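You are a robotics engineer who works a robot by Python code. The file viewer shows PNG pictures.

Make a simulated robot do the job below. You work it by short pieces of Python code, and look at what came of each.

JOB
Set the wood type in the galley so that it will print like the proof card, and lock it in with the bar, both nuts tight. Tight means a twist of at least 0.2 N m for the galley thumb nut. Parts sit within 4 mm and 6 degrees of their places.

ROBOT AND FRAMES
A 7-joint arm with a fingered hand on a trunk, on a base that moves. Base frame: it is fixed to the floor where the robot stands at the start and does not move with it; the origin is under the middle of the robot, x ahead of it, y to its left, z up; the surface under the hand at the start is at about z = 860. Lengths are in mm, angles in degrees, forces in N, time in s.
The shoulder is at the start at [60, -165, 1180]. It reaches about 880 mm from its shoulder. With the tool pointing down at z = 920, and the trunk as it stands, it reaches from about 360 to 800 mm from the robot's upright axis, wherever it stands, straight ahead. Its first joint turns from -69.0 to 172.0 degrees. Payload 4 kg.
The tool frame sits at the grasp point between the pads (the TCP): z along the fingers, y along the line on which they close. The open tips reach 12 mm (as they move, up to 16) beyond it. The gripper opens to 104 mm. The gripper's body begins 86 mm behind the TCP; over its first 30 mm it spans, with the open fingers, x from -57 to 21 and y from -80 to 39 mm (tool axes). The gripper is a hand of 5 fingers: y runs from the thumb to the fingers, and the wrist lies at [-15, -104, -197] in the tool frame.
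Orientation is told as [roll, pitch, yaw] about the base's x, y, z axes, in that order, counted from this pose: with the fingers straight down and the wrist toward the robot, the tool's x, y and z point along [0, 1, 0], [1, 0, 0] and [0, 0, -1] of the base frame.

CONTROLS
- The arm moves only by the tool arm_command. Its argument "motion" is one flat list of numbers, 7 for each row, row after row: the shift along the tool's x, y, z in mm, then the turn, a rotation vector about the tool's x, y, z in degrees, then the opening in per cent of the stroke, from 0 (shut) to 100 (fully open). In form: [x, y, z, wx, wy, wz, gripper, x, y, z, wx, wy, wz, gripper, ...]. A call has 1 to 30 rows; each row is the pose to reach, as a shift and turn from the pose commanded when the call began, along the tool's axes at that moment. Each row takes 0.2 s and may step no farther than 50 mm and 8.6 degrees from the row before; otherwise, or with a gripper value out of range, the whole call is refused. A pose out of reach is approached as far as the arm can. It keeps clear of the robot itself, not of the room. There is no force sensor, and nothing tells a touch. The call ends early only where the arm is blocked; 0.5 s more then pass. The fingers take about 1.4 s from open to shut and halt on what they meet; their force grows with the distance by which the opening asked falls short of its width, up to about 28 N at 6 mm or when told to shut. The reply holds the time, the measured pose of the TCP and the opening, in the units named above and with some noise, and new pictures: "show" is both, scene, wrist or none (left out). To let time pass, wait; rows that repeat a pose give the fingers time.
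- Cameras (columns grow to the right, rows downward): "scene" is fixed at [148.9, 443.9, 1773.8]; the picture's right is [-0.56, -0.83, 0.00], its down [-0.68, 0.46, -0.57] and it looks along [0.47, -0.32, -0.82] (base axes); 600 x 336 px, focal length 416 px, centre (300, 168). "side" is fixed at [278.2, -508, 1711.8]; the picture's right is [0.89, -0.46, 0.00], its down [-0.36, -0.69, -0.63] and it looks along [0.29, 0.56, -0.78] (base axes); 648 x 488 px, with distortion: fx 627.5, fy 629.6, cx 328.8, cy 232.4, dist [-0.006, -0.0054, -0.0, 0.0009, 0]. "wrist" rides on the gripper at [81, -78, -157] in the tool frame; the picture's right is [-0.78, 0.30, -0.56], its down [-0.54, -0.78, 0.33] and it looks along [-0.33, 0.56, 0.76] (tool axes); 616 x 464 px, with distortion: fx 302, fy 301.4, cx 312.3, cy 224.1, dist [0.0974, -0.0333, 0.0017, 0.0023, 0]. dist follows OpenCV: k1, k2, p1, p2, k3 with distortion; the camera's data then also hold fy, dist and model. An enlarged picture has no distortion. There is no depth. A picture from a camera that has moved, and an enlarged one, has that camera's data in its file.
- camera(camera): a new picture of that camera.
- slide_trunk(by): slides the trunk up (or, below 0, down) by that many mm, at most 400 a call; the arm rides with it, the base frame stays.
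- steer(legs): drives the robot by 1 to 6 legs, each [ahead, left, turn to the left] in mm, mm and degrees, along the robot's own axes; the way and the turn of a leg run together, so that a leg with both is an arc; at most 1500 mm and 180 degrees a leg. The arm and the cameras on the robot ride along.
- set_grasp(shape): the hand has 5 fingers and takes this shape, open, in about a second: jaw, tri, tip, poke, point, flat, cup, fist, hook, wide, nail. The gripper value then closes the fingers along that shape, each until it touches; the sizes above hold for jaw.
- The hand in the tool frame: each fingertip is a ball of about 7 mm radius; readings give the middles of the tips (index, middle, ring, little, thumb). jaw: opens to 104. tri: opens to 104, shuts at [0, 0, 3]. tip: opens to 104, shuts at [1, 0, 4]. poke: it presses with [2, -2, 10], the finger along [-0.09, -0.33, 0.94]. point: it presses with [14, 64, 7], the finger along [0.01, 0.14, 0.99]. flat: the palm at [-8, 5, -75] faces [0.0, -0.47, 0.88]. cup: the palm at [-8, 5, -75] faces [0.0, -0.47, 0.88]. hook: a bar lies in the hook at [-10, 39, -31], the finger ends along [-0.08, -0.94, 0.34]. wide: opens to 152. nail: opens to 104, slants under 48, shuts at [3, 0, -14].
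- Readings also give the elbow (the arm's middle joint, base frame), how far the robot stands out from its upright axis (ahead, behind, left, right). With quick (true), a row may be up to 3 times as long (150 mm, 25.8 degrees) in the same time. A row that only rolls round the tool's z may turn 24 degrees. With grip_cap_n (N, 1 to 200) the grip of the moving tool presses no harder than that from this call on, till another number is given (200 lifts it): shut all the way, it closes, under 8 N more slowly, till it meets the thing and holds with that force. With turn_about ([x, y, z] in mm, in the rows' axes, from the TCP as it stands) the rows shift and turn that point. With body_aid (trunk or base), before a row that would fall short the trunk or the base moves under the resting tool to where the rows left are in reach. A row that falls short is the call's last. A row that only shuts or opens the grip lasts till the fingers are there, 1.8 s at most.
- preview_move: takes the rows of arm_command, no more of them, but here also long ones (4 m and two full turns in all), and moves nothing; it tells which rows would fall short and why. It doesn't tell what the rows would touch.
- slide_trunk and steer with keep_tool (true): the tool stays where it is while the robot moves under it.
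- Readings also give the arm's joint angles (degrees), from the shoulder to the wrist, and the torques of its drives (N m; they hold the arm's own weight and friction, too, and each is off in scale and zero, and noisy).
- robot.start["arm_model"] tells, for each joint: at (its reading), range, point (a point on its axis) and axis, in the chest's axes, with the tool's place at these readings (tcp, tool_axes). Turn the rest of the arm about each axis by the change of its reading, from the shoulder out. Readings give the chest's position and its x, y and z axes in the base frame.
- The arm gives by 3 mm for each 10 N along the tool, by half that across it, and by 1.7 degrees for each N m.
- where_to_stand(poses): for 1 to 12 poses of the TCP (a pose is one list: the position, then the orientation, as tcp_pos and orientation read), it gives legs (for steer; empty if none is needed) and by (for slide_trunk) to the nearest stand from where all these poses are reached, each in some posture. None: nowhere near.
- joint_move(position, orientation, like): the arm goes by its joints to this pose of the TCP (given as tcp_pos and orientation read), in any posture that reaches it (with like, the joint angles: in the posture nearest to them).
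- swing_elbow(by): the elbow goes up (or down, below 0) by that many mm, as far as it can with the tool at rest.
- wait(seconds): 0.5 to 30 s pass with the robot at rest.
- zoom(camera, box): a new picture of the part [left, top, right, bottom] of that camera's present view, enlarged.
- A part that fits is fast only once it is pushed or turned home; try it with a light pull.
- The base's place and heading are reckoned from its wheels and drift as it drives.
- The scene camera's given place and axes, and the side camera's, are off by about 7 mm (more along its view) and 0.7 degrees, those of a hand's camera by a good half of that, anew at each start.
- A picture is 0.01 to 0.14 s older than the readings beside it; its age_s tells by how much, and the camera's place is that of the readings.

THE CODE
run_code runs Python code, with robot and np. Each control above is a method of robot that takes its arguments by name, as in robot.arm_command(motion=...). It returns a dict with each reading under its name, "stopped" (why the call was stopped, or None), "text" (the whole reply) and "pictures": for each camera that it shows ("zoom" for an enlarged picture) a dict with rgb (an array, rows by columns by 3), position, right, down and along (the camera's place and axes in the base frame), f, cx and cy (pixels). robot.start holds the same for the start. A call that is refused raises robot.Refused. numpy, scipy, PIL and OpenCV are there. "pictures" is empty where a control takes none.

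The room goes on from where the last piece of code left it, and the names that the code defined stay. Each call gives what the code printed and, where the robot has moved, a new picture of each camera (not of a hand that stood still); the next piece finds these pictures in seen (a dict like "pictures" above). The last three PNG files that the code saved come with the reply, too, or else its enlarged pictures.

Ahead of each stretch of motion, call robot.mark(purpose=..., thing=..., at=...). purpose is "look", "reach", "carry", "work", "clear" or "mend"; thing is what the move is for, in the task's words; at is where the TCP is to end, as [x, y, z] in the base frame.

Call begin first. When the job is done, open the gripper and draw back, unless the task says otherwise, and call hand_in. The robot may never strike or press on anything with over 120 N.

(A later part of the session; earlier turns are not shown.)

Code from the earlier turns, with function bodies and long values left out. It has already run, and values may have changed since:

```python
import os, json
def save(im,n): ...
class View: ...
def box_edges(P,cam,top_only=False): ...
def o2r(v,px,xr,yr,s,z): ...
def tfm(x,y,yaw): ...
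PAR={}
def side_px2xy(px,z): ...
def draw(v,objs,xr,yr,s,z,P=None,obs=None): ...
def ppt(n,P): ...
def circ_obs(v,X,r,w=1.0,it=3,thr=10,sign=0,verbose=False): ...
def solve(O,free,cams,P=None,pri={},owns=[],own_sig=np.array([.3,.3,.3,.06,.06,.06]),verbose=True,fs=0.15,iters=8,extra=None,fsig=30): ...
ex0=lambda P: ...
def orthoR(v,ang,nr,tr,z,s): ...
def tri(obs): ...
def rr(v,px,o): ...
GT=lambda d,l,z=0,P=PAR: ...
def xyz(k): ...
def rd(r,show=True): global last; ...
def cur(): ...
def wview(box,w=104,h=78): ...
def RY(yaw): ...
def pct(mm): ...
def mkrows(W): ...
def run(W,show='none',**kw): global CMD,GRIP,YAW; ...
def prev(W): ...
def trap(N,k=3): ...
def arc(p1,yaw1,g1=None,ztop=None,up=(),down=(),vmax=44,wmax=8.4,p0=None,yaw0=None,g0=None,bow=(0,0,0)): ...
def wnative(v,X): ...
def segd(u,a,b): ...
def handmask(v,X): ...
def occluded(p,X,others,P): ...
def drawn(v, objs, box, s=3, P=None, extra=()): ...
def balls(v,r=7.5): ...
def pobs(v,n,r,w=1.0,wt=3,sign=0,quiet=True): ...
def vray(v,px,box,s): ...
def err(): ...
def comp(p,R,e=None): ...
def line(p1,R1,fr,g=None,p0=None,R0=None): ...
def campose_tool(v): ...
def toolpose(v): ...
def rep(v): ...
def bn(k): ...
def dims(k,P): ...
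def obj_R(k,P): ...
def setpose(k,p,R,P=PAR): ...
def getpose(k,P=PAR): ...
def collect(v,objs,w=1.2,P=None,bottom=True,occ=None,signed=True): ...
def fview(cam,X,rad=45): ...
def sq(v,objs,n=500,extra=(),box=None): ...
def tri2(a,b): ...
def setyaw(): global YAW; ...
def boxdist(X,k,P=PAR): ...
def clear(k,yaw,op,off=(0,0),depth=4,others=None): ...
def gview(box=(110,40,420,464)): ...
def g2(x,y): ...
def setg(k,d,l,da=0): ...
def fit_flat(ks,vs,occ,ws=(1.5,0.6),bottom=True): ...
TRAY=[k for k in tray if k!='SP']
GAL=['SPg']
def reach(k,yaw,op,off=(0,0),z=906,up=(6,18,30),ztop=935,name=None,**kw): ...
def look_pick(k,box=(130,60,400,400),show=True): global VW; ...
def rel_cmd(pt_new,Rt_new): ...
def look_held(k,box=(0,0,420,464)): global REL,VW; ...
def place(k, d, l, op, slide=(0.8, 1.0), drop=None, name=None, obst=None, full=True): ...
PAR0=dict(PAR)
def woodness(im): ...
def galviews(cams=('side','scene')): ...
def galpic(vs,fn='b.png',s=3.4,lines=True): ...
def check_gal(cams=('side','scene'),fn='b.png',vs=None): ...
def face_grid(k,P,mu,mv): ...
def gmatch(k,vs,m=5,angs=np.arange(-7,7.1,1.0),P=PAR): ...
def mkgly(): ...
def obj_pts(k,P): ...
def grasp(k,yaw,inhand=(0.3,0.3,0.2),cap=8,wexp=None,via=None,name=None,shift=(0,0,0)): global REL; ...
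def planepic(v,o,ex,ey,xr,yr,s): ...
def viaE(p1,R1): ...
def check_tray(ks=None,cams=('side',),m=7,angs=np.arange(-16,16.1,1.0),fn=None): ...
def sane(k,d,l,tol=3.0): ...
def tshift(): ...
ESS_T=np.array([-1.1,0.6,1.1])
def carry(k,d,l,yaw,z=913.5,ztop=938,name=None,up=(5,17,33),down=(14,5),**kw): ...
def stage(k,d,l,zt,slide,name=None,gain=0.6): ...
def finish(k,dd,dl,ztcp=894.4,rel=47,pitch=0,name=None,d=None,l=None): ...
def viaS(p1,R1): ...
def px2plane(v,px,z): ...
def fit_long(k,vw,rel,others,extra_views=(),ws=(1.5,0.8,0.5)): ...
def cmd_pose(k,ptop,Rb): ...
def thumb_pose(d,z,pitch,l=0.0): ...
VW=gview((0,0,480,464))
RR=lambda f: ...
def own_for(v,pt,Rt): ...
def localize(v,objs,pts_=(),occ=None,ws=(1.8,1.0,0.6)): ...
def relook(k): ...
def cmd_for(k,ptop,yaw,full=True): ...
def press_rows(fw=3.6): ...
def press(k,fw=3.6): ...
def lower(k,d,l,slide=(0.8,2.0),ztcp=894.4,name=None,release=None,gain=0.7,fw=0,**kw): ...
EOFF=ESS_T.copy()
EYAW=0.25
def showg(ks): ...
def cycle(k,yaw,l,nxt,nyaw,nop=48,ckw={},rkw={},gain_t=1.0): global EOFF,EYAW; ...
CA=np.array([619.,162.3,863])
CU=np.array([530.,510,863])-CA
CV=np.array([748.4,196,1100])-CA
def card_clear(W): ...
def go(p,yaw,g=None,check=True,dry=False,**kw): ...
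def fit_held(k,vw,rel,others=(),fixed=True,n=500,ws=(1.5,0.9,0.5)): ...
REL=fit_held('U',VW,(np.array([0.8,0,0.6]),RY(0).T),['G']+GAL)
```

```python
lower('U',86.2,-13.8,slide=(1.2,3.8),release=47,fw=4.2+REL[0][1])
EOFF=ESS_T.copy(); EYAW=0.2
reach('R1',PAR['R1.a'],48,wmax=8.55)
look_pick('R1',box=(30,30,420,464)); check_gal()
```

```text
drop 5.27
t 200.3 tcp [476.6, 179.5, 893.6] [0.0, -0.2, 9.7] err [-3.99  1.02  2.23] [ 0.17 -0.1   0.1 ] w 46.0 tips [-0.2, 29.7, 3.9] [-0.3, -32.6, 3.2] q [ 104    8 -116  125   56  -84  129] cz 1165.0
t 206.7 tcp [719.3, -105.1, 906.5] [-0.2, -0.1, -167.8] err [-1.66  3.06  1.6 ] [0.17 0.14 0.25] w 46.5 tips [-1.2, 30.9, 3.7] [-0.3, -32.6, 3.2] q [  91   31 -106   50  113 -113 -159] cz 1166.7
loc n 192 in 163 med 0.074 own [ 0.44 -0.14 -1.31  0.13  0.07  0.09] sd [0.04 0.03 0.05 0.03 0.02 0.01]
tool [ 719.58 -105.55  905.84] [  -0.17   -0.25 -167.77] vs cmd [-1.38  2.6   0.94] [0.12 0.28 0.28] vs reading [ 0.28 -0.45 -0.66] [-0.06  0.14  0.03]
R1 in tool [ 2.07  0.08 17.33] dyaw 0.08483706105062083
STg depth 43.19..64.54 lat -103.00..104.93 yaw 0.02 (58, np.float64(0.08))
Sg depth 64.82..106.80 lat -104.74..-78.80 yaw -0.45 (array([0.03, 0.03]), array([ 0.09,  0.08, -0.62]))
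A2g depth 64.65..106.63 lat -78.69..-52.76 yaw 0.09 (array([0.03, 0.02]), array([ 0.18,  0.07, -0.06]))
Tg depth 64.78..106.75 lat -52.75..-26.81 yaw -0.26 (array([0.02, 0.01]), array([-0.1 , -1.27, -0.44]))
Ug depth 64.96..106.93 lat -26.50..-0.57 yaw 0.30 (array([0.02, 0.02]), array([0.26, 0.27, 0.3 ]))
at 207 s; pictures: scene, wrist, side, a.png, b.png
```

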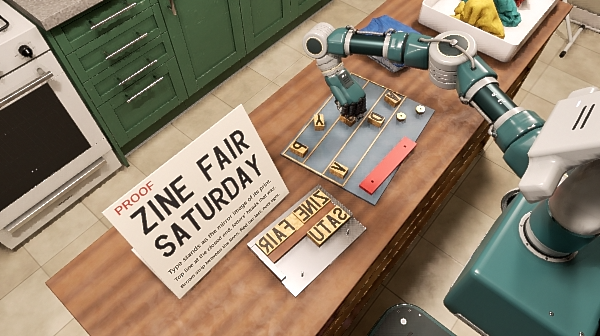

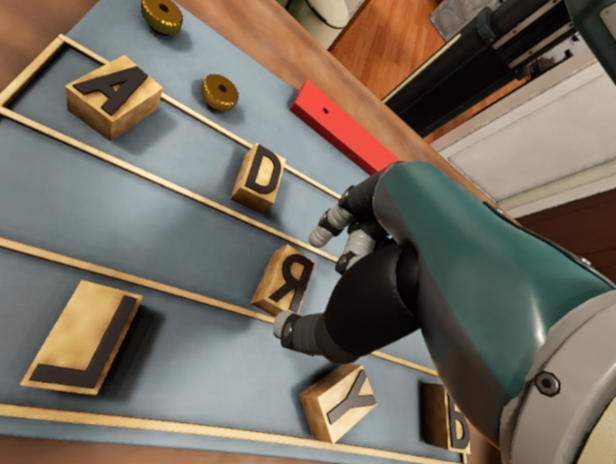

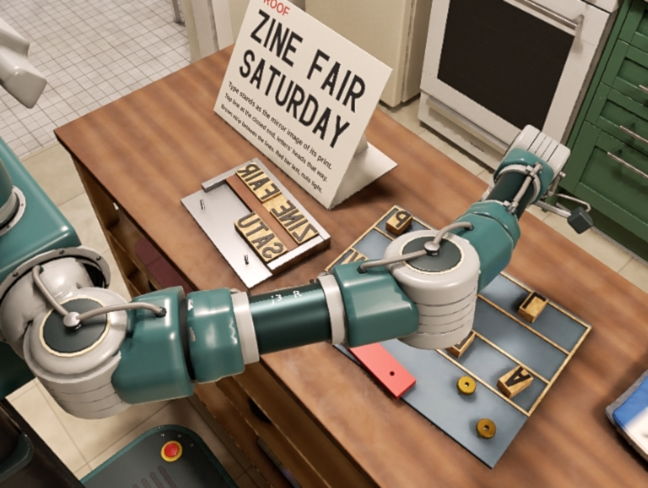

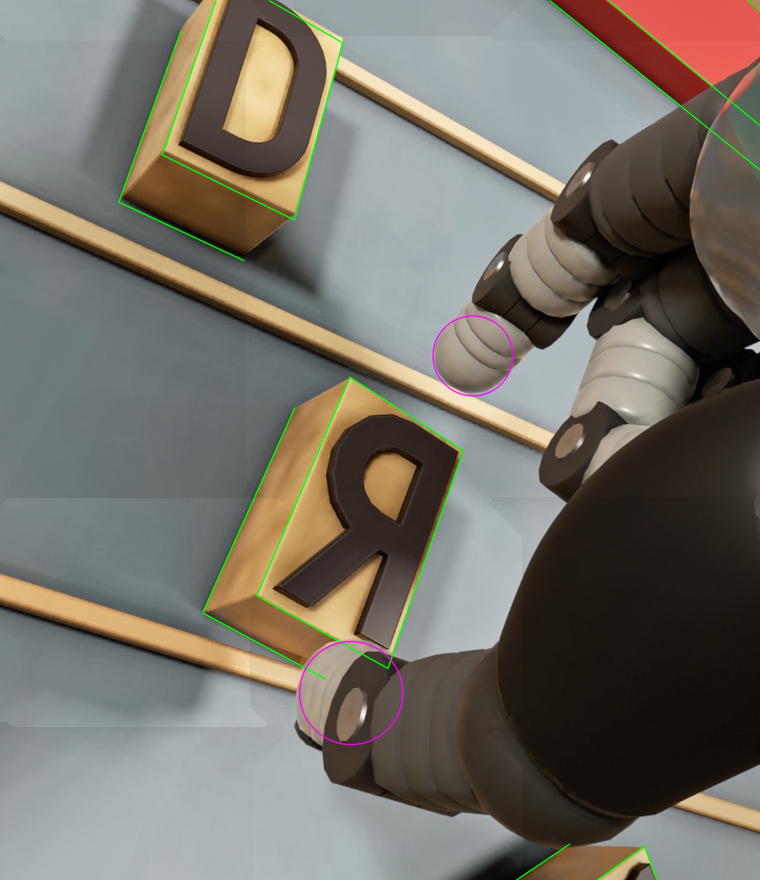

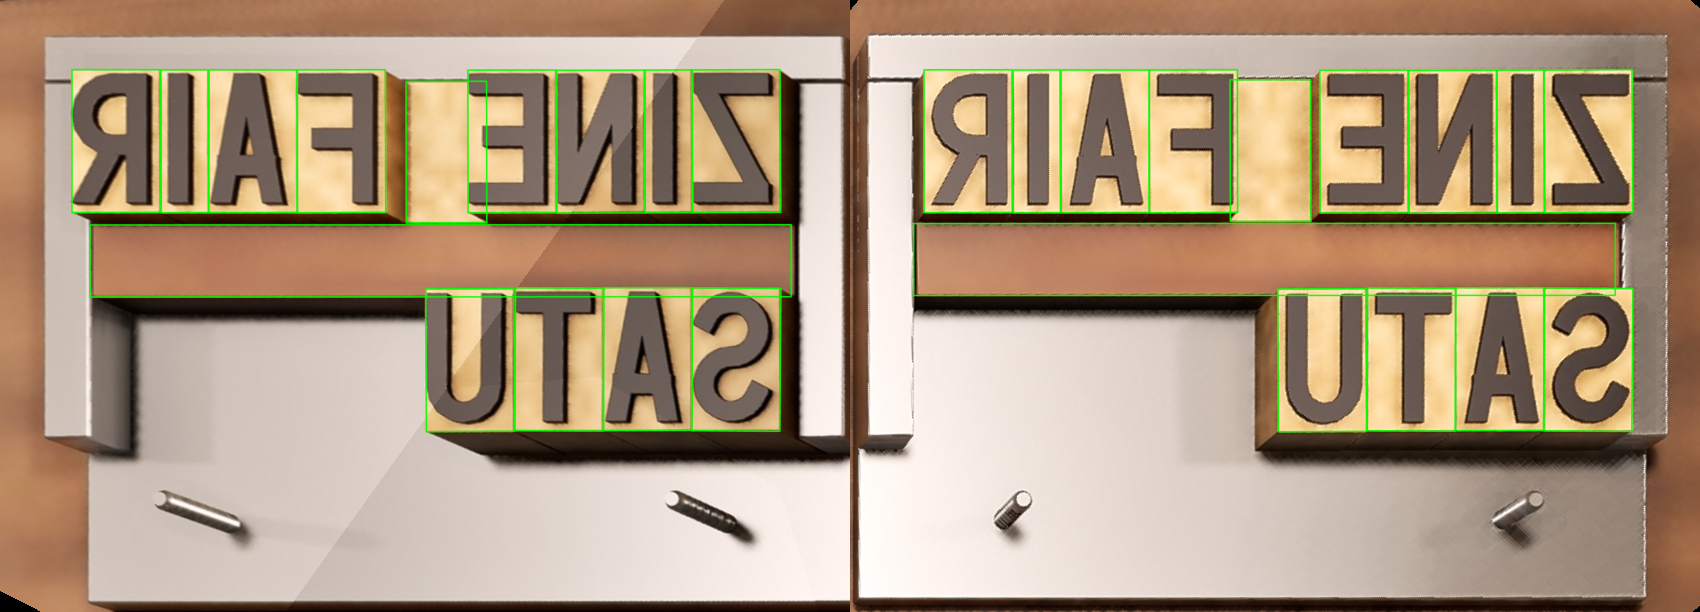

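```python
check_tray(['D','A3','Y'],cams=('scene',))
cycle('R1',PAR['R1.a'],12.25,'D',PAR['D.a'],ckw=dict(wmax=8.55,ztop=933),gain_t=0.7)
```

```text
moved D [0.05] [-1.16 -0.04  1.22]
moved A3 [0.03] [ 0.57 -0.33 -0.23]
t 209.0 tcp [719.7, -107.8, 890.4] [0.1, 0.2, -167.8] err [-1.14  1.17  2.  ] [0.06 0.06 0.34] w 36.4 tips [-0.2, 25.5, 4.2] [-0.1, -26.1, 2.7] q [  90   31 -108   50  114 -111 -159] cz 1165.8
t 215.2 tcp [467.1, 207.7, 911.2] [0.2, 0.1, 9.0] err [-3.05 -0.75 -0.3 ] [0.18 0.13 0.22] w 36.5 tips [-0.2, 25.5, 4.2] [-0.1, -26.1, 2.7] q [  98    7 -107  122   57  -92  124] cz 1165.5
loc n 245 in 166 med 0.1 own [-0.13 -0.81 -0.68  0.14  0.11 -0.03] sd [0.03 0.03 0.05 0.03 0.04 0.02]
tool [467.83 207.88 912.21] [0.29 0.19 9.06] vs cmd [-2.31 -0.58  0.71] [0.26 0.23 0.28] vs reading [0.73 0.18 1.01] [0.08 0.1  0.06]
held R1 n 122 score 96 med 0.08 in tool [-0.    0.66  1.25] world [468.48, 207.98, 910.96, 0.09, 0.64, 8.85]
galley d,l 87.28 13.93
drop 4.57
t 218.2 tcp [472.8, 207.8, 894.9] [-0.1, -0.2, 9.0] err [-3.4   1.38  2.34] [-0.05  0.05 -0.02] w 46.8 tips [0.1, 29.9, 4.5] [-0.3, -31.0, 2.2] q [  98    6 -110  121   55  -90  125] cz 1163.7
t 222.2 tcp [668.6, -170.1, 905.9] [0.0, 0.1, 23.2] err [-2.97  0.91  1.  ] [-0.04  0.09  0.24] w 46.8 tips [-0.2, 30.7, 3.7] [-0.3, -31.0, 2.2] q [ 109   81 -122  116   65  -45   37] cz 1163.6
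loc n 93 in 83 med 0.077 own [-1.63 -1.92  0.39  0.1   0.22 -0.09] sd [0.06 0.07 0.14 0.03 0.11 0.03]
tool [ 670.38 -171.02  904.76] [ 0.28  0.02 23.26] vs cmd [-1.18 -0.   -0.14] [0.25 0.13 0.29] vs reading [ 1.78 -0.92 -1.14] [0.29 0.03 0.06]
D in tool [ 0.44  0.32 16.26] dyaw 0.04347933674715421
STg depth 43.21..64.56 lat -103.00..104.93 yaw 0.01 (53, np.float64(0.08))
Sg depth 64.78..106.76 lat -104.70..-78.77 yaw 0.09 (array([0.02, 0.02]), array([0.04, 0.04, 0.54]))
A2g depth 64.65..106.63 lat -78.66..-52.72 yaw 0.17 (array([0.02, 0.01]), array([0.  , 0.03, 0.09]))
Tg depth 64.78..106.76 lat -52.74..-26.81 yaw -0.11 (array([0.02, 0.01]), array([-0.  ,  0.  ,  0.15]))
Ug depth 64.94..106.92 lat -26.50..-0.56 yaw -0.24 (array([0.02, 0.02]), array([ 0.01,  0.  , -0.54]))
R1g depth 64.77..106.75 lat -0.22..25.71 yaw 0.01 (array([0.02, 0.02]), array([0.44, 0.5 , 0.01]))
at 222 s; pictures: scene, wrist, side, c.png, a.png, b.png
```

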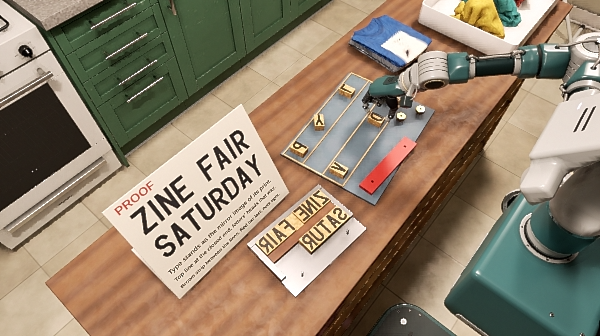

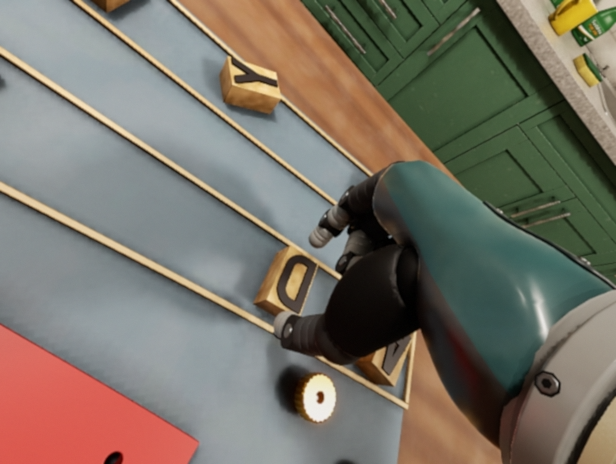

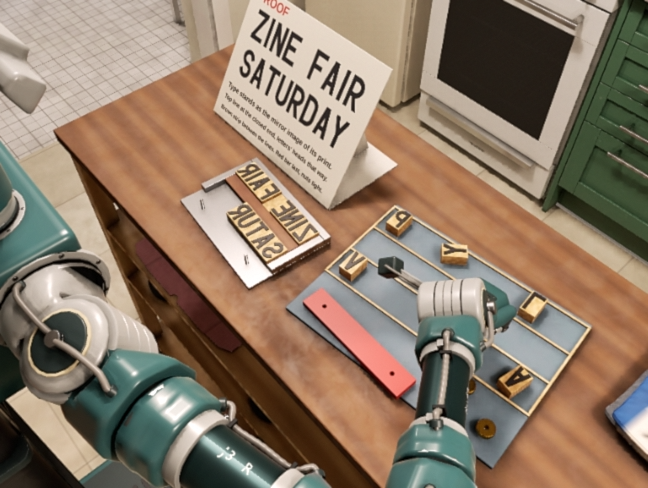

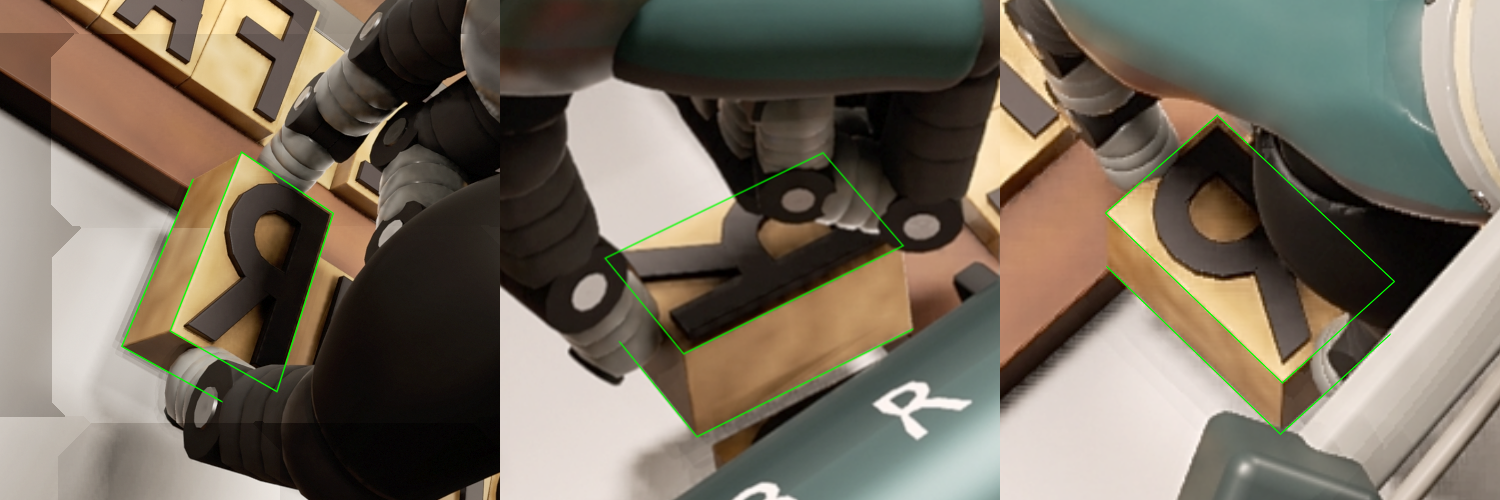

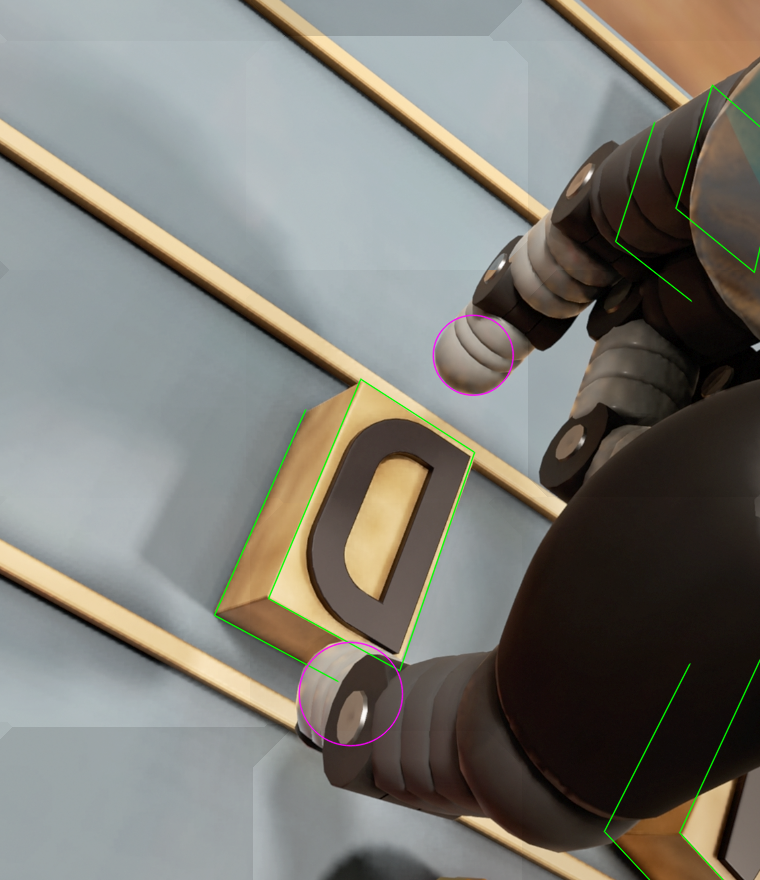

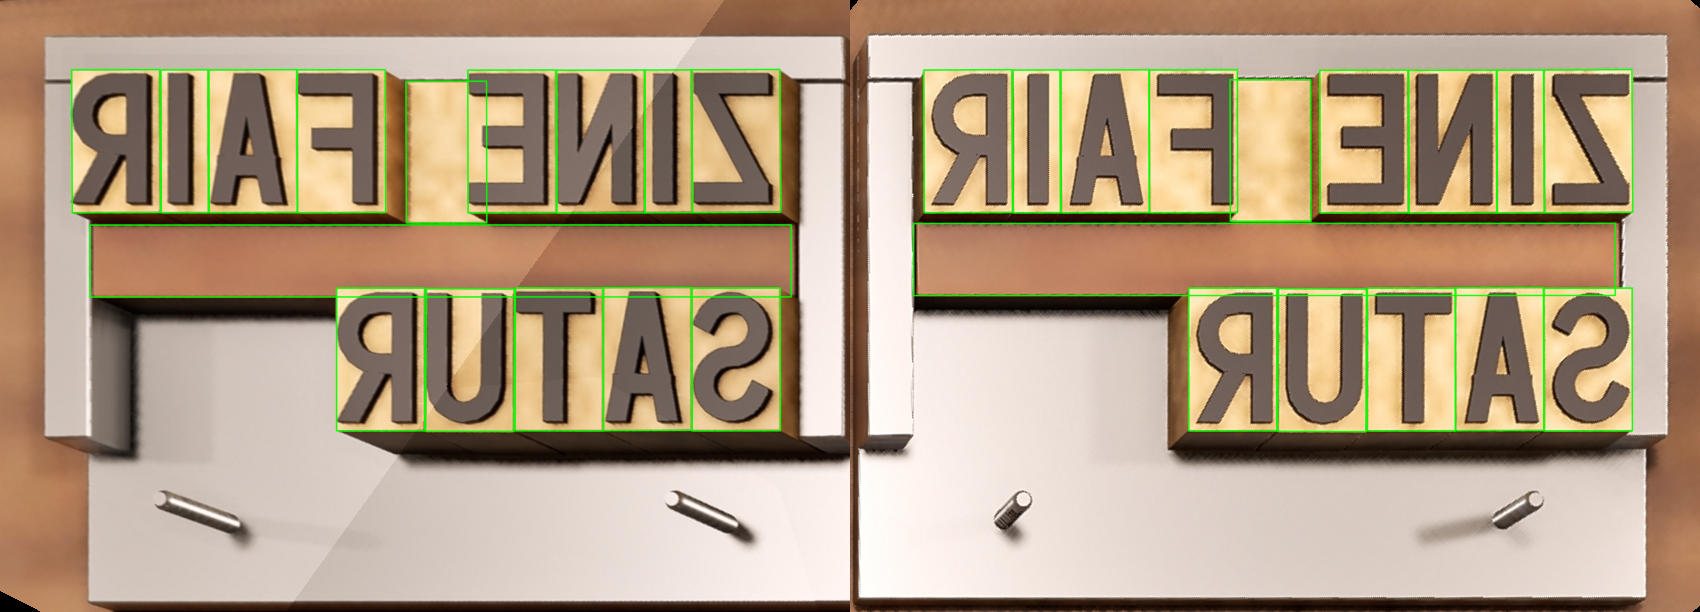

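```python
for e in('.x','.y','.a'): PAR['A3'+e]=PAR0['A3'+e]
for k in('A3','Y'):
    W=[(GT(86,40,925),9.,50)]+arc([PAR[k+'.x'],PAR[k+'.y'],888],PAR[k+'.a'],p0=GT(86,40,925),yaw0=9,ztop=935,down=(34,18),wmax=9)
    print(k,len(W),prev(W).split('\n')[0])
```

```text
A3 26 every row is in reach
Y 21 every row is in reach
at 222 s; pictures: scene, wrist, side
```

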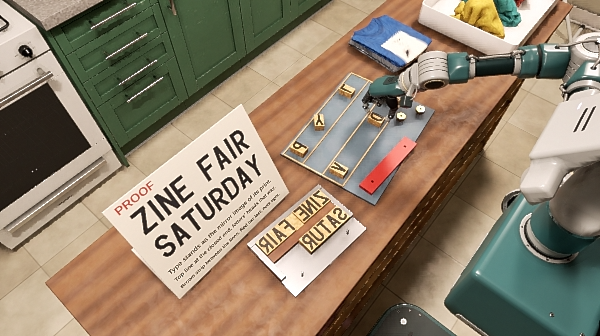

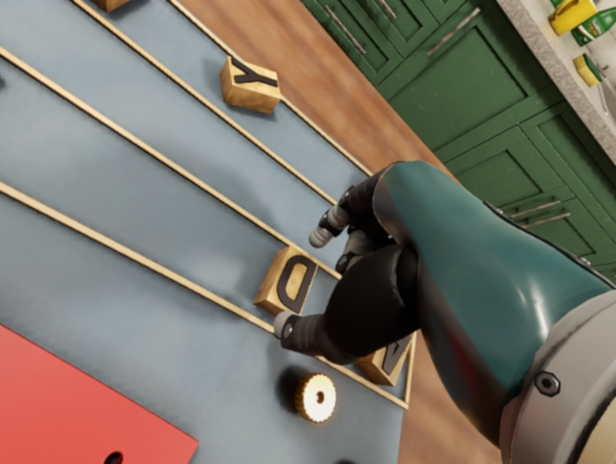

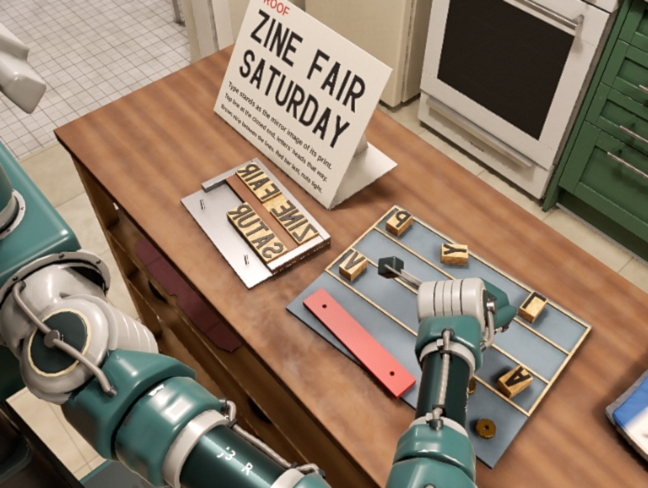

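```python
cycle('D',22.6,38.3,'A3',PAR['A3.a'],rkw=dict(wmax=8.55,ztop=930))
```

```text
t 224.7 tcp [671.9, -170.9, 889.2] [0.2, 0.1, 22.7] err [-0.04  0.16  0.4 ] [0.4  0.29 0.39] w 37.0 tips [0.2, 24.7, 4.3] [0.0, -27.0, 3.5] q [ 107   80 -123  115   62  -43   39] cz 1163.6
t 228.8 tcp [462.1, 236.2, 913.4] [0.1, 0.2, 9.1] err [-3.93  2.02  1.9 ] [0.07 0.21 0.32] w 36.8 tips [0.2, 24.7, 4.3] [0.0, -27.0, 3.5] q [  98    3 -105  117   58  -93  123] cz 1162.6
loc n 242 in 173 med 0.076 own [ 0.94 -0.82 -0.52  0.1   0.06 -0.12] sd [0.04 0.03 0.07 0.03 0.05 0.02]
tool [463.46 236.4  913.82] [0.26 0.08 9.07] vs cmd [-2.57  2.22  2.32] [0.25 0.12 0.29] vs reading [1.36 0.2  0.42] [ 0.18 -0.09 -0.03]
held D n 126 score 87 med 0.08 in tool [1.12 0.31 0.73] world [463.59, 237.55, 913.09, 0.05, 0.41, 9.08]
galley d,l 87.45 43.9
drop 5.09
t 232.2 tcp [470.4, 231.8, 895.6] [0.2, 0.2, 9.1] err [-1.94  1.6   3.87] [0.17 0.39 0.31] w 47.0 tips [0.0, 29.6, 3.6] [0.3, -31.9, 2.3] q [  96    4 -108  117   56  -91  123] cz 1162.6
t 238.4 tcp [702.7, -261.5, 905.5] [-0.2, -0.2, -173.9] err [-1.73  0.45  0.6 ] [0.18 0.22 0.18] w 47.6 tips [0.9, 30.1, 3.4] [0.3, -31.9, 2.3] q [  93   48 -111   54  111 -112 -167] cz 1170.0
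loc n 30 in 27 med 0.052 own [-0.3   0.23 -0.63 -0.05  0.01 -0.06] sd [0.23 0.17 0.42 0.17 0.19 0.17]
tool [ 703.78 -260.15  905.65] [  -0.09   -0.27 -173.9 ] vs cmd [-0.65  1.79  0.75] [0.06 0.28 0.18] vs reading [1.08 1.35 0.15] [-0.11  0.06  0.  ]
A3 in tool [ 1.17  0.49 17.15] dyaw -0.06686801060254766
STg depth 43.22..64.57 lat -102.99..104.94 yaw 0.01 (49, np.float64(0.12))
Sg depth 64.77..106.74 lat -104.70..-78.77 yaw -0.38 (array([0.02, 0.02]), array([ 0.02,  0.  , -0.48]))
A2g depth 64.63..106.61 lat -78.67..-52.74 yaw 0.26 (array([0.02, 0.01]), array([ 0.02, -0.01,  0.08]))
Tg depth 64.74..106.71 lat -52.74..-26.80 yaw -0.19 (array([0.02, 0.01]), array([ 0.04,  0.  , -0.08]))
Ug depth 64.86..106.83 lat -26.69..-0.75 yaw 0.00 (array([0.02, 0.02]), array([ 0.09, -0.19,  0.24]))
R1g depth 64.80..106.77 lat -0.64..25.29 yaw 0.05 (array([0.02, 0.02]), array([-0.03, -0.42,  0.04]))
Dg depth 64.90..106.87 lat 25.74..51.68 yaw 0.04 (array([0.03, 0.01]), array([0.32, 0.41, 0.04]))
at 238 s; pictures: scene, wrist, side, c.png, a.png, b.png
```

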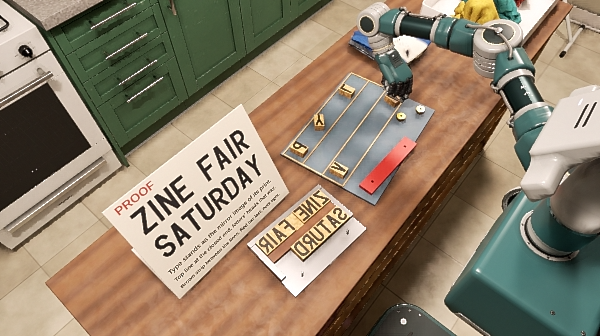

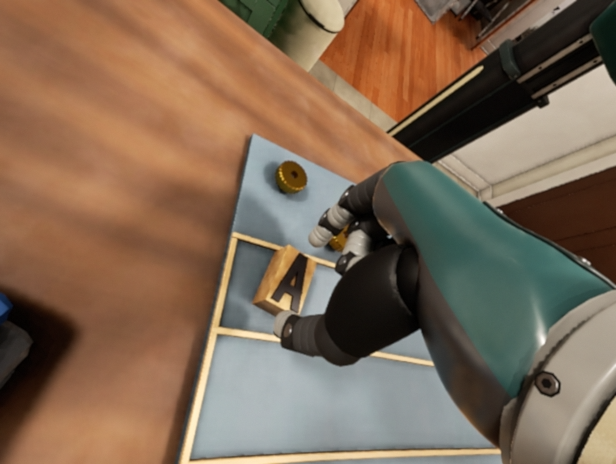

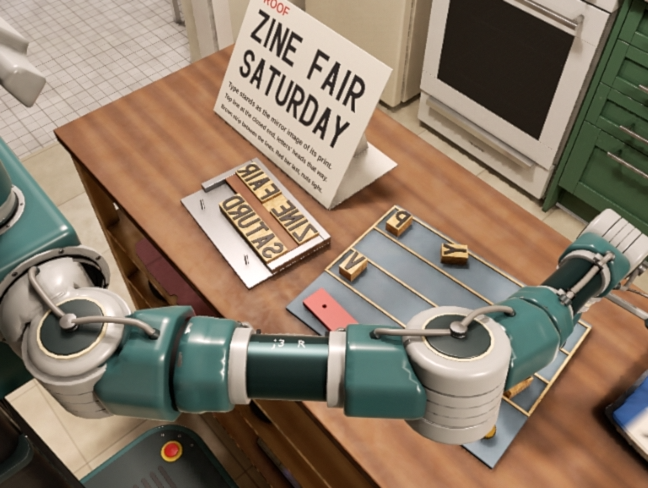

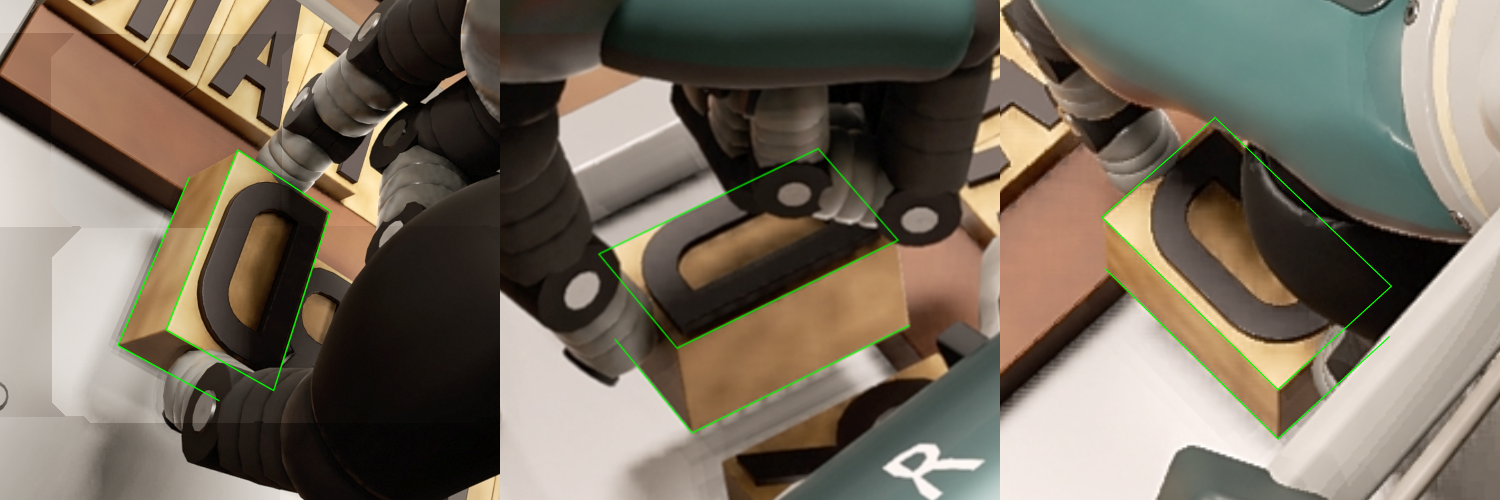

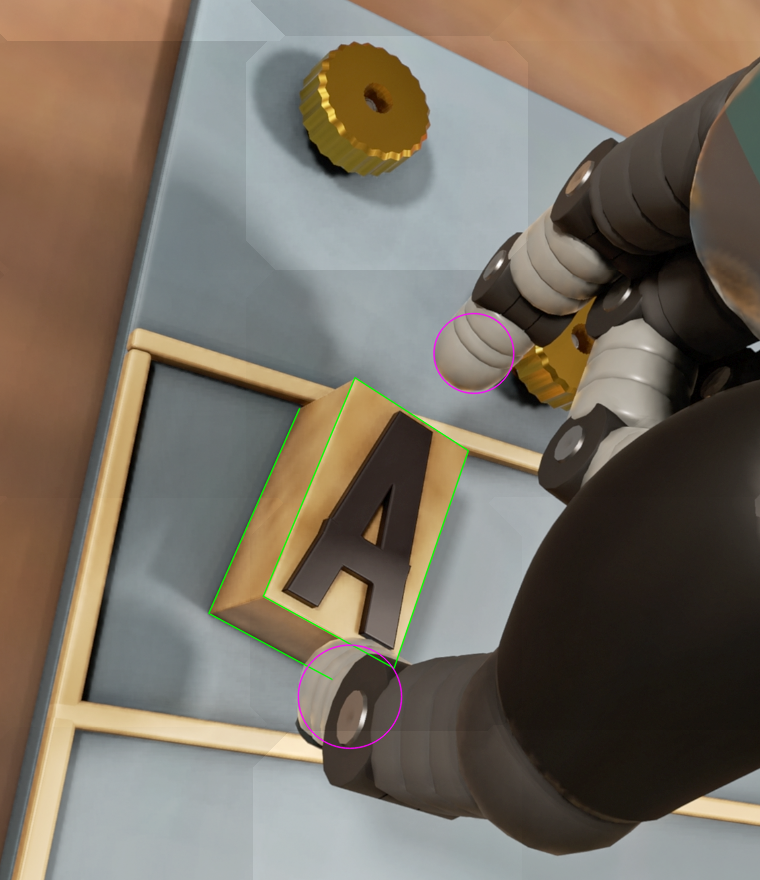

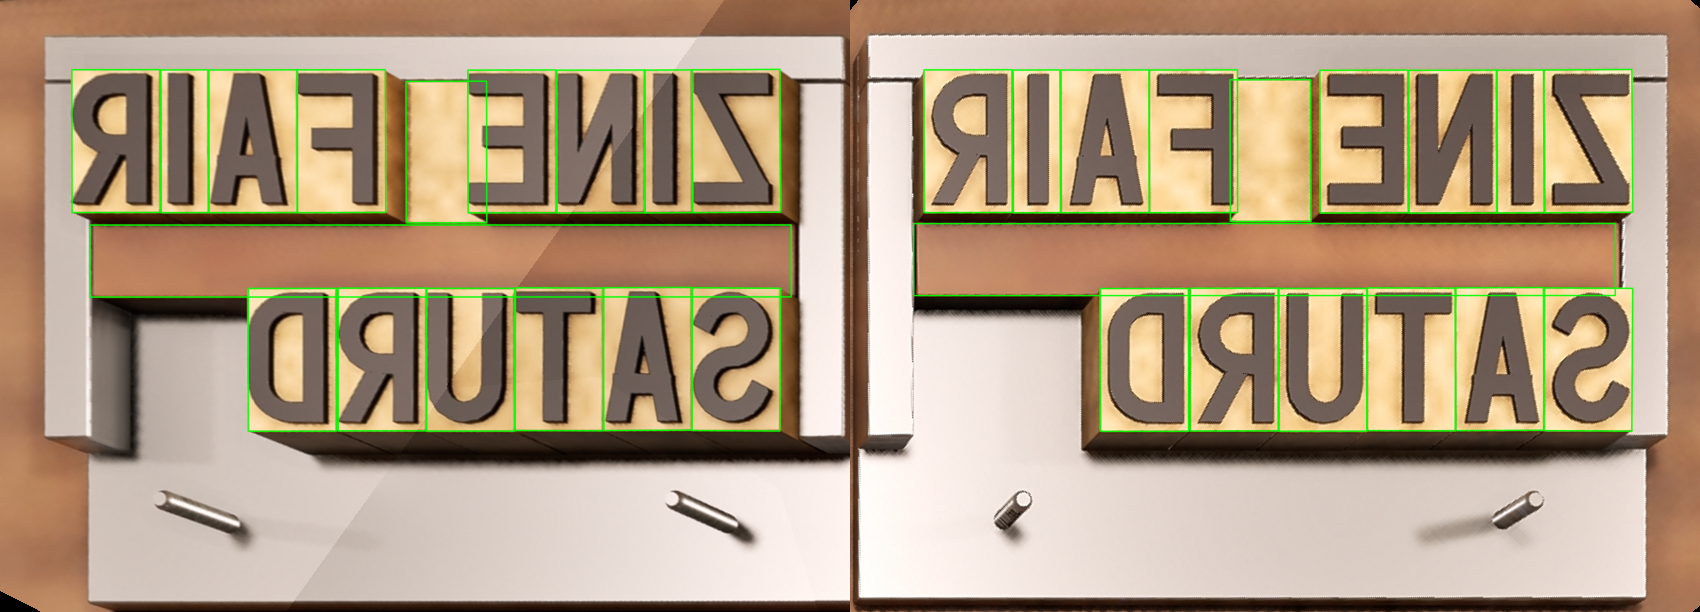

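```python
cycle('A3',PAR['A3.a'],64.3,'Y',PAR['Y.a'],ckw=dict(wmax=8.55,ztop=932),rkw=dict(ztop=930),gain_t=0.7)
```

```text
t 240.4 tcp [704.0, -260.9, 889.0] [0.0, 0.2, -173.9] err [0.07 1.36 0.49] [0.08 0.08 0.11] w 37.5 tips [0.9, 25.9, 3.8] [0.0, -27.1, 3.0] q [  92   48 -111   54  110 -111 -167] cz 1170.0
t 246.5 tcp [459.1, 260.7, 913.3] [0.1, 0.2, 9.1] err [-2.83  0.85  1.8 ] [0.07 0.21 0.32] w 35.0 tips [0.4, 26.6, 4.8] [-0.3, -26.1, 2.0] q [  95   -1 -104  112   58  -94  121] cz 1167.3
loc n 217 in 158 med 0.073 own [ 0.1  -0.39 -0.02 -0.05 -0.08 -0.01] sd [0.05 0.03 0.08 0.03 0.05 0.02]
tool [459.76 261.57 914.18] [0.11 0.07 9.27] vs cmd [-2.17  1.72  2.68] [0.1  0.09 0.48] vs reading [0.66 0.87 0.88] [ 0.03 -0.13  0.17]
held A3 n 126 score 88 med 0.08 in tool [1.64 0.56 0.16] world [460.05, 263.27, 914.02, -0.35, 0.42, 9.11]
galley d,l 86.89 69.86
drop 5.66
t 249.8 tcp [465.2, 257.1, 894.8] [0.4, -0.1, 8.8] err [-3.    1.59  3.25] [0.18 0.1  0.04] w 49.0 tips [-0.2, 31.4, 2.7] [0.1, -31.9, 2.5] q [  93    0 -106  112   55  -93  122] cz 1167.3
t 255.9 tcp [754.6, -28.7, 905.6] [0.0, -0.2, 147.9] err [-1.66  2.58  0.7 ] [0.11 0.17 0.24] w 47.2 tips [0.1, 31.4, 4.1] [0.1, -31.9, 2.5] q [  86   24  -97   31  125 -104 -124] cz 1168.8
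loc n 65 in 59 med 0.065 own [-0.04 -0.57 -0.32 -0.21 -0.03 -0.11] sd [0.11 0.23 0.41 0.13 0.11 0.05]
tool [754.98 -29.6  905.07] [  0.2   -0.03 148.02] vs cmd [-1.27  1.68  0.17] [-0.15  0.14  0.36] vs reading [ 0.38 -0.9  -0.53] [-0.26 -0.03  0.12]
Y in tool [ 0.77 -0.73 16.57] dyaw 0.11316902567966736
STg depth 43.24..64.59 lat -103.00..104.93 yaw 0.06 (44, np.float64(0.1))
Sg depth 64.80..106.78 lat -104.73..-78.79 yaw 0.17 (array([0.03, 0.03]), array([-0.03, -0.03,  0.56]))
A2g depth 64.63..106.60 lat -78.73..-52.79 yaw 0.34 (array([0.03, 0.02]), array([ 0.01, -0.06,  0.08]))
Tg depth 64.74..106.71 lat -52.77..-26.83 yaw -0.09 (array([0.03, 0.01]), array([-0.  , -0.03,  0.11]))
Ug depth 64.85..106.83 lat -26.69..-0.76 yaw -0.14 (array([0.02, 0.02]), array([ 0.  , -0.01, -0.14]))
R1g depth 64.79..106.77 lat -0.64..25.30 yaw 0.04 (array([0.02, 0.02]), array([ 0.  ,  0.  , -0.01]))
Dg depth 64.89..106.87 lat 25.49..51.42 yaw -0.52 (array([0.02, 0.01]), array([ 0.  , -0.26, -0.56]))
A3g depth 64.73..106.71 lat 51.93..77.87 yaw 0.20 (array([0.02, 0.01]), array([0.48, 0.6 , 0.2 ]))
at 256 s; pictures: scene, wrist, side, c.png, a.png, b.png
```

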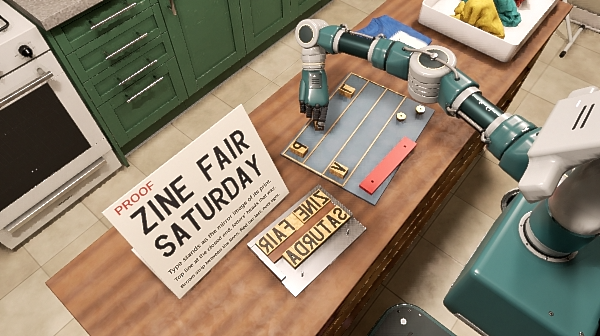

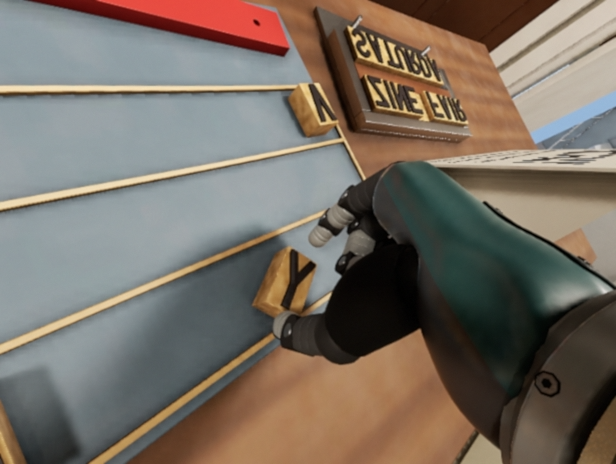

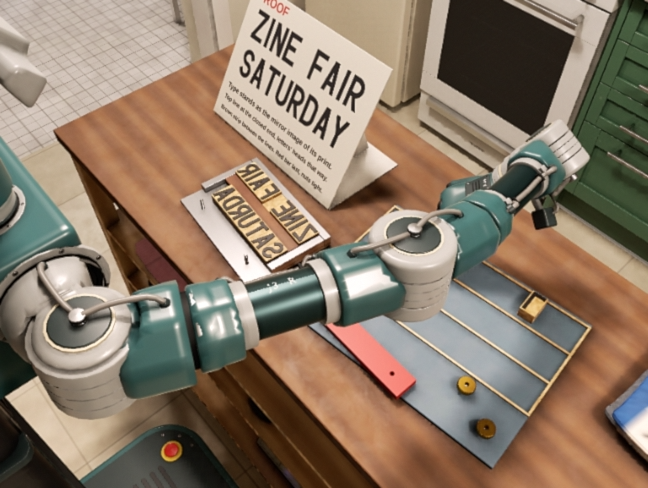

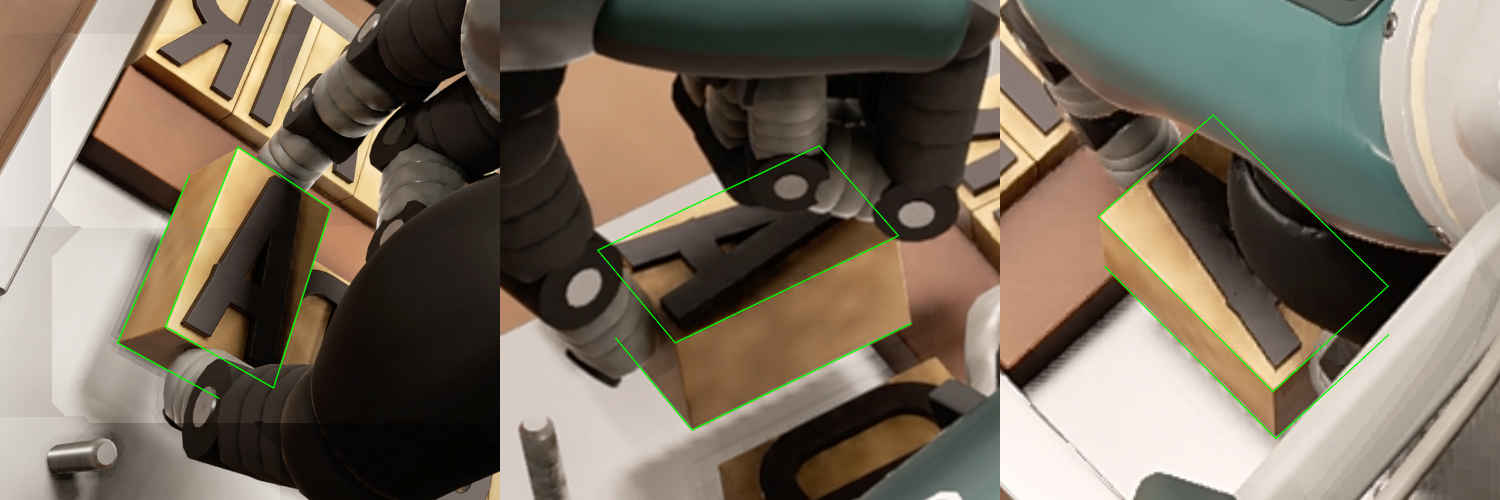

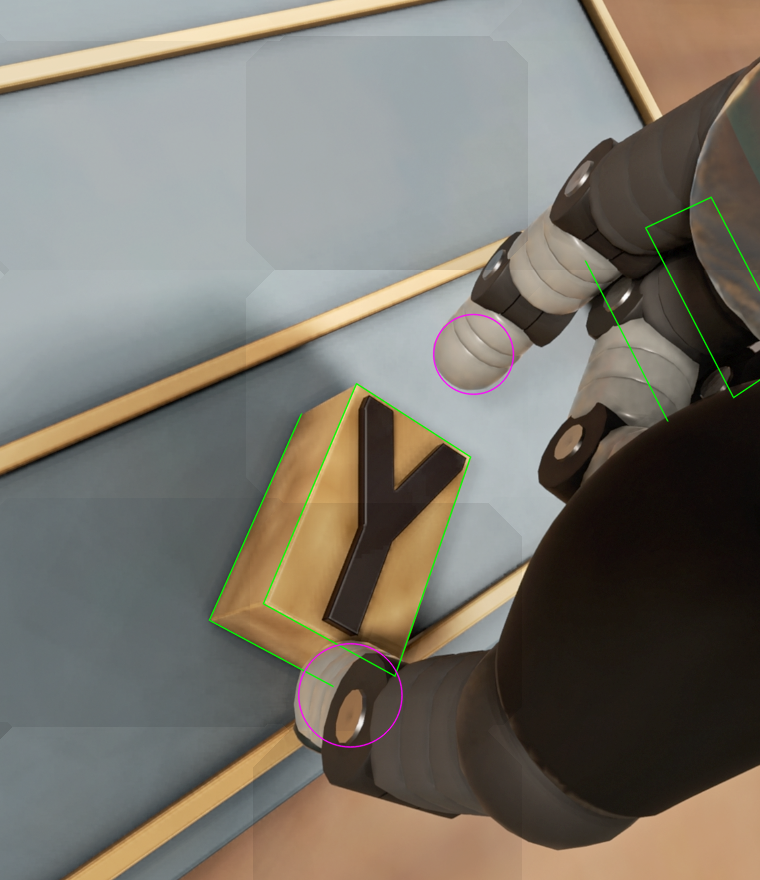

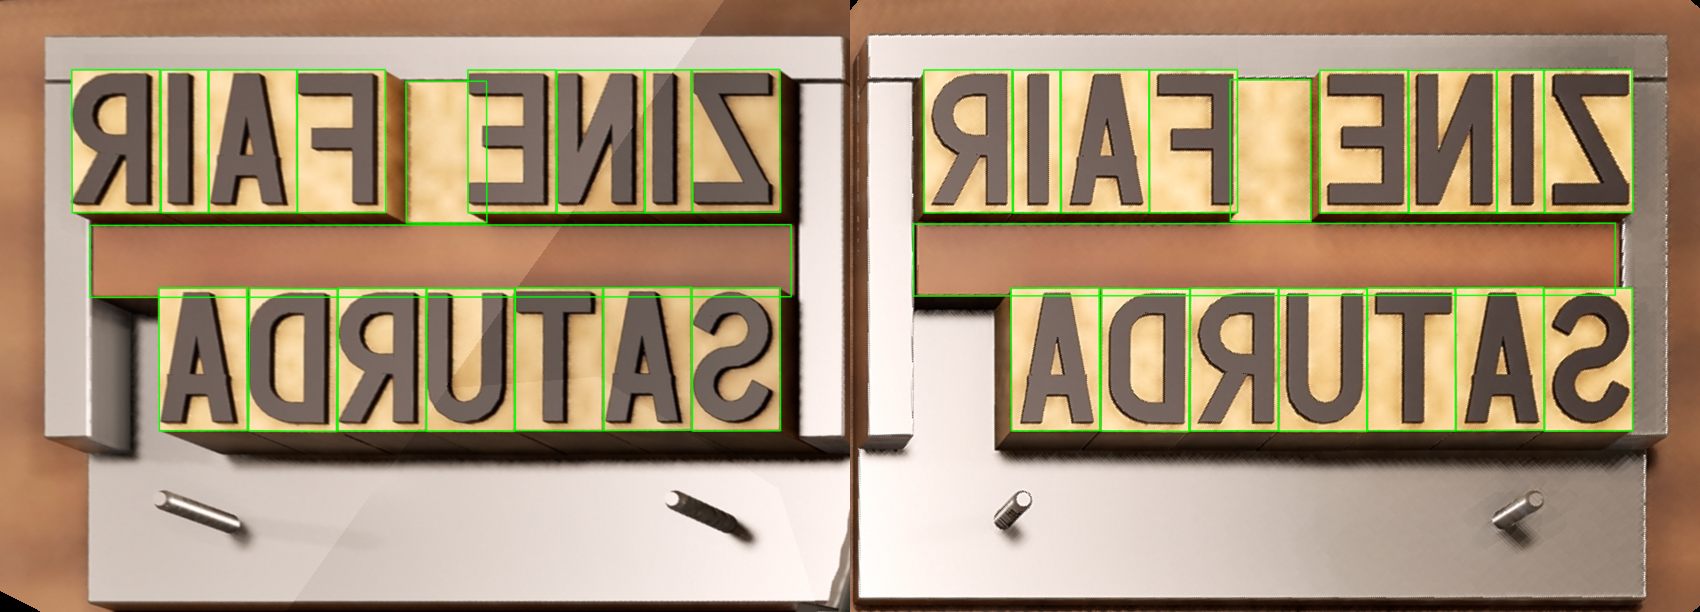

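```python
grasp('Y',PAR['Y.a'],inhand=(0.4,-0.2,0.7),wexp=41,shift=tshift()*0.7)
EOFF=np.array([-2.4,1.4,2.0]); EYAW=0.3
carry('Y',87.5,93.5,PAR['gyaw'],ztop=932)
look_held('Y',box=(0,0,480,464)); os.replace('a.png','c.png'); sane('Y',87.5,93.5)
stage('Y',86.9,90.4,904.0,(0.4,3.0))
look_held('Y',box=(0,0,480,464))
print('bottom corners',[np.round(g2(*q[:2])+(q[2],),2) for q in obj_pts('Yh',PAR)[4:]])
```

```text
t 258.4 tcp [754.2, -29.2, 890.7] [-0.1, -0.2, 148.0] err [-2.2   2.26  2.06] [0.04 0.25 0.46] w 37.2 tips [-0.6, 27.2, 4.2] [0.1, -25.8, 2.8] q [  85   23  -96   29  125 -104 -126] cz 1168.8
t 264.5 tcp [456.3, 285.8, 914.0] [0.3, 0.1, 9.1] err [-1.87  1.07  2.5 ] [0.28 0.15 0.32] w 37.2 tips [0.5, 25.8, 3.6] [1.5, -25.8, 2.9] q [  93   -4 -102  108   56  -95  120] cz 1172.1
loc n 167 in 104 med 0.088 own [-0.4   0.23 -0.42  0.04  0.17 -0.11] sd [0.07 0.04 0.12 0.04 0.07 0.02]
tool [455.69 285.29 913.79] [0.38 0.07 9.14] vs cmd [-2.49  0.56  2.29] [0.36 0.13 0.35] vs reading [-0.61 -0.51 -0.21] [ 0.08 -0.02  0.04]
held Y n 122 score 86 med 0.1 in tool [0.77 0.89 1.16] world [456.44, 286.2, 912.63, 0.52, 1.2, 8.52]
galley d,l 86.83 93.07
t 266.0 tcp [454.7, 281.8, 905.6] [-0.1, -0.3, 9.6] err [-3.65  0.16  2.61] [0.18 0.21 0.25] w 36.8 tips [0.5, 25.8, 3.6] [1.5, -25.8, 2.9] q [  85   -3  -98  108   49 -101  115] cz 1171.6
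loc n 169 in 99 med 0.133 own [ 0.32 -0.87 -0.94 -0.02  0.14 -0.03] sd [0.05 0.04 0.13 0.04 0.07 0.02]
tool [456.14 282.24 905.37] [-0.03 -0.26  9.61] vs cmd [-2.21  0.6   2.39] [0.24 0.26 0.26] vs reading [ 1.44  0.44 -0.23] [0.06 0.06 0.01]
held Y n 110 score 76 med 0.08 in tool [0.82 0.62 1.02] world [456.63, 283.15, 904.35, 0.86, 0.85, 8.86]
galley d,l 87.13 90.03
bottom corners [array([ 66.39, 103.23, 883.42]), array([ 66.5 ,  77.29, 883.03]), array([108.47,  77.46, 883.65]), array([108.37, 103.39, 884.03])]
at 266 s; pictures: scene, wrist, side, c.png, a.png
```

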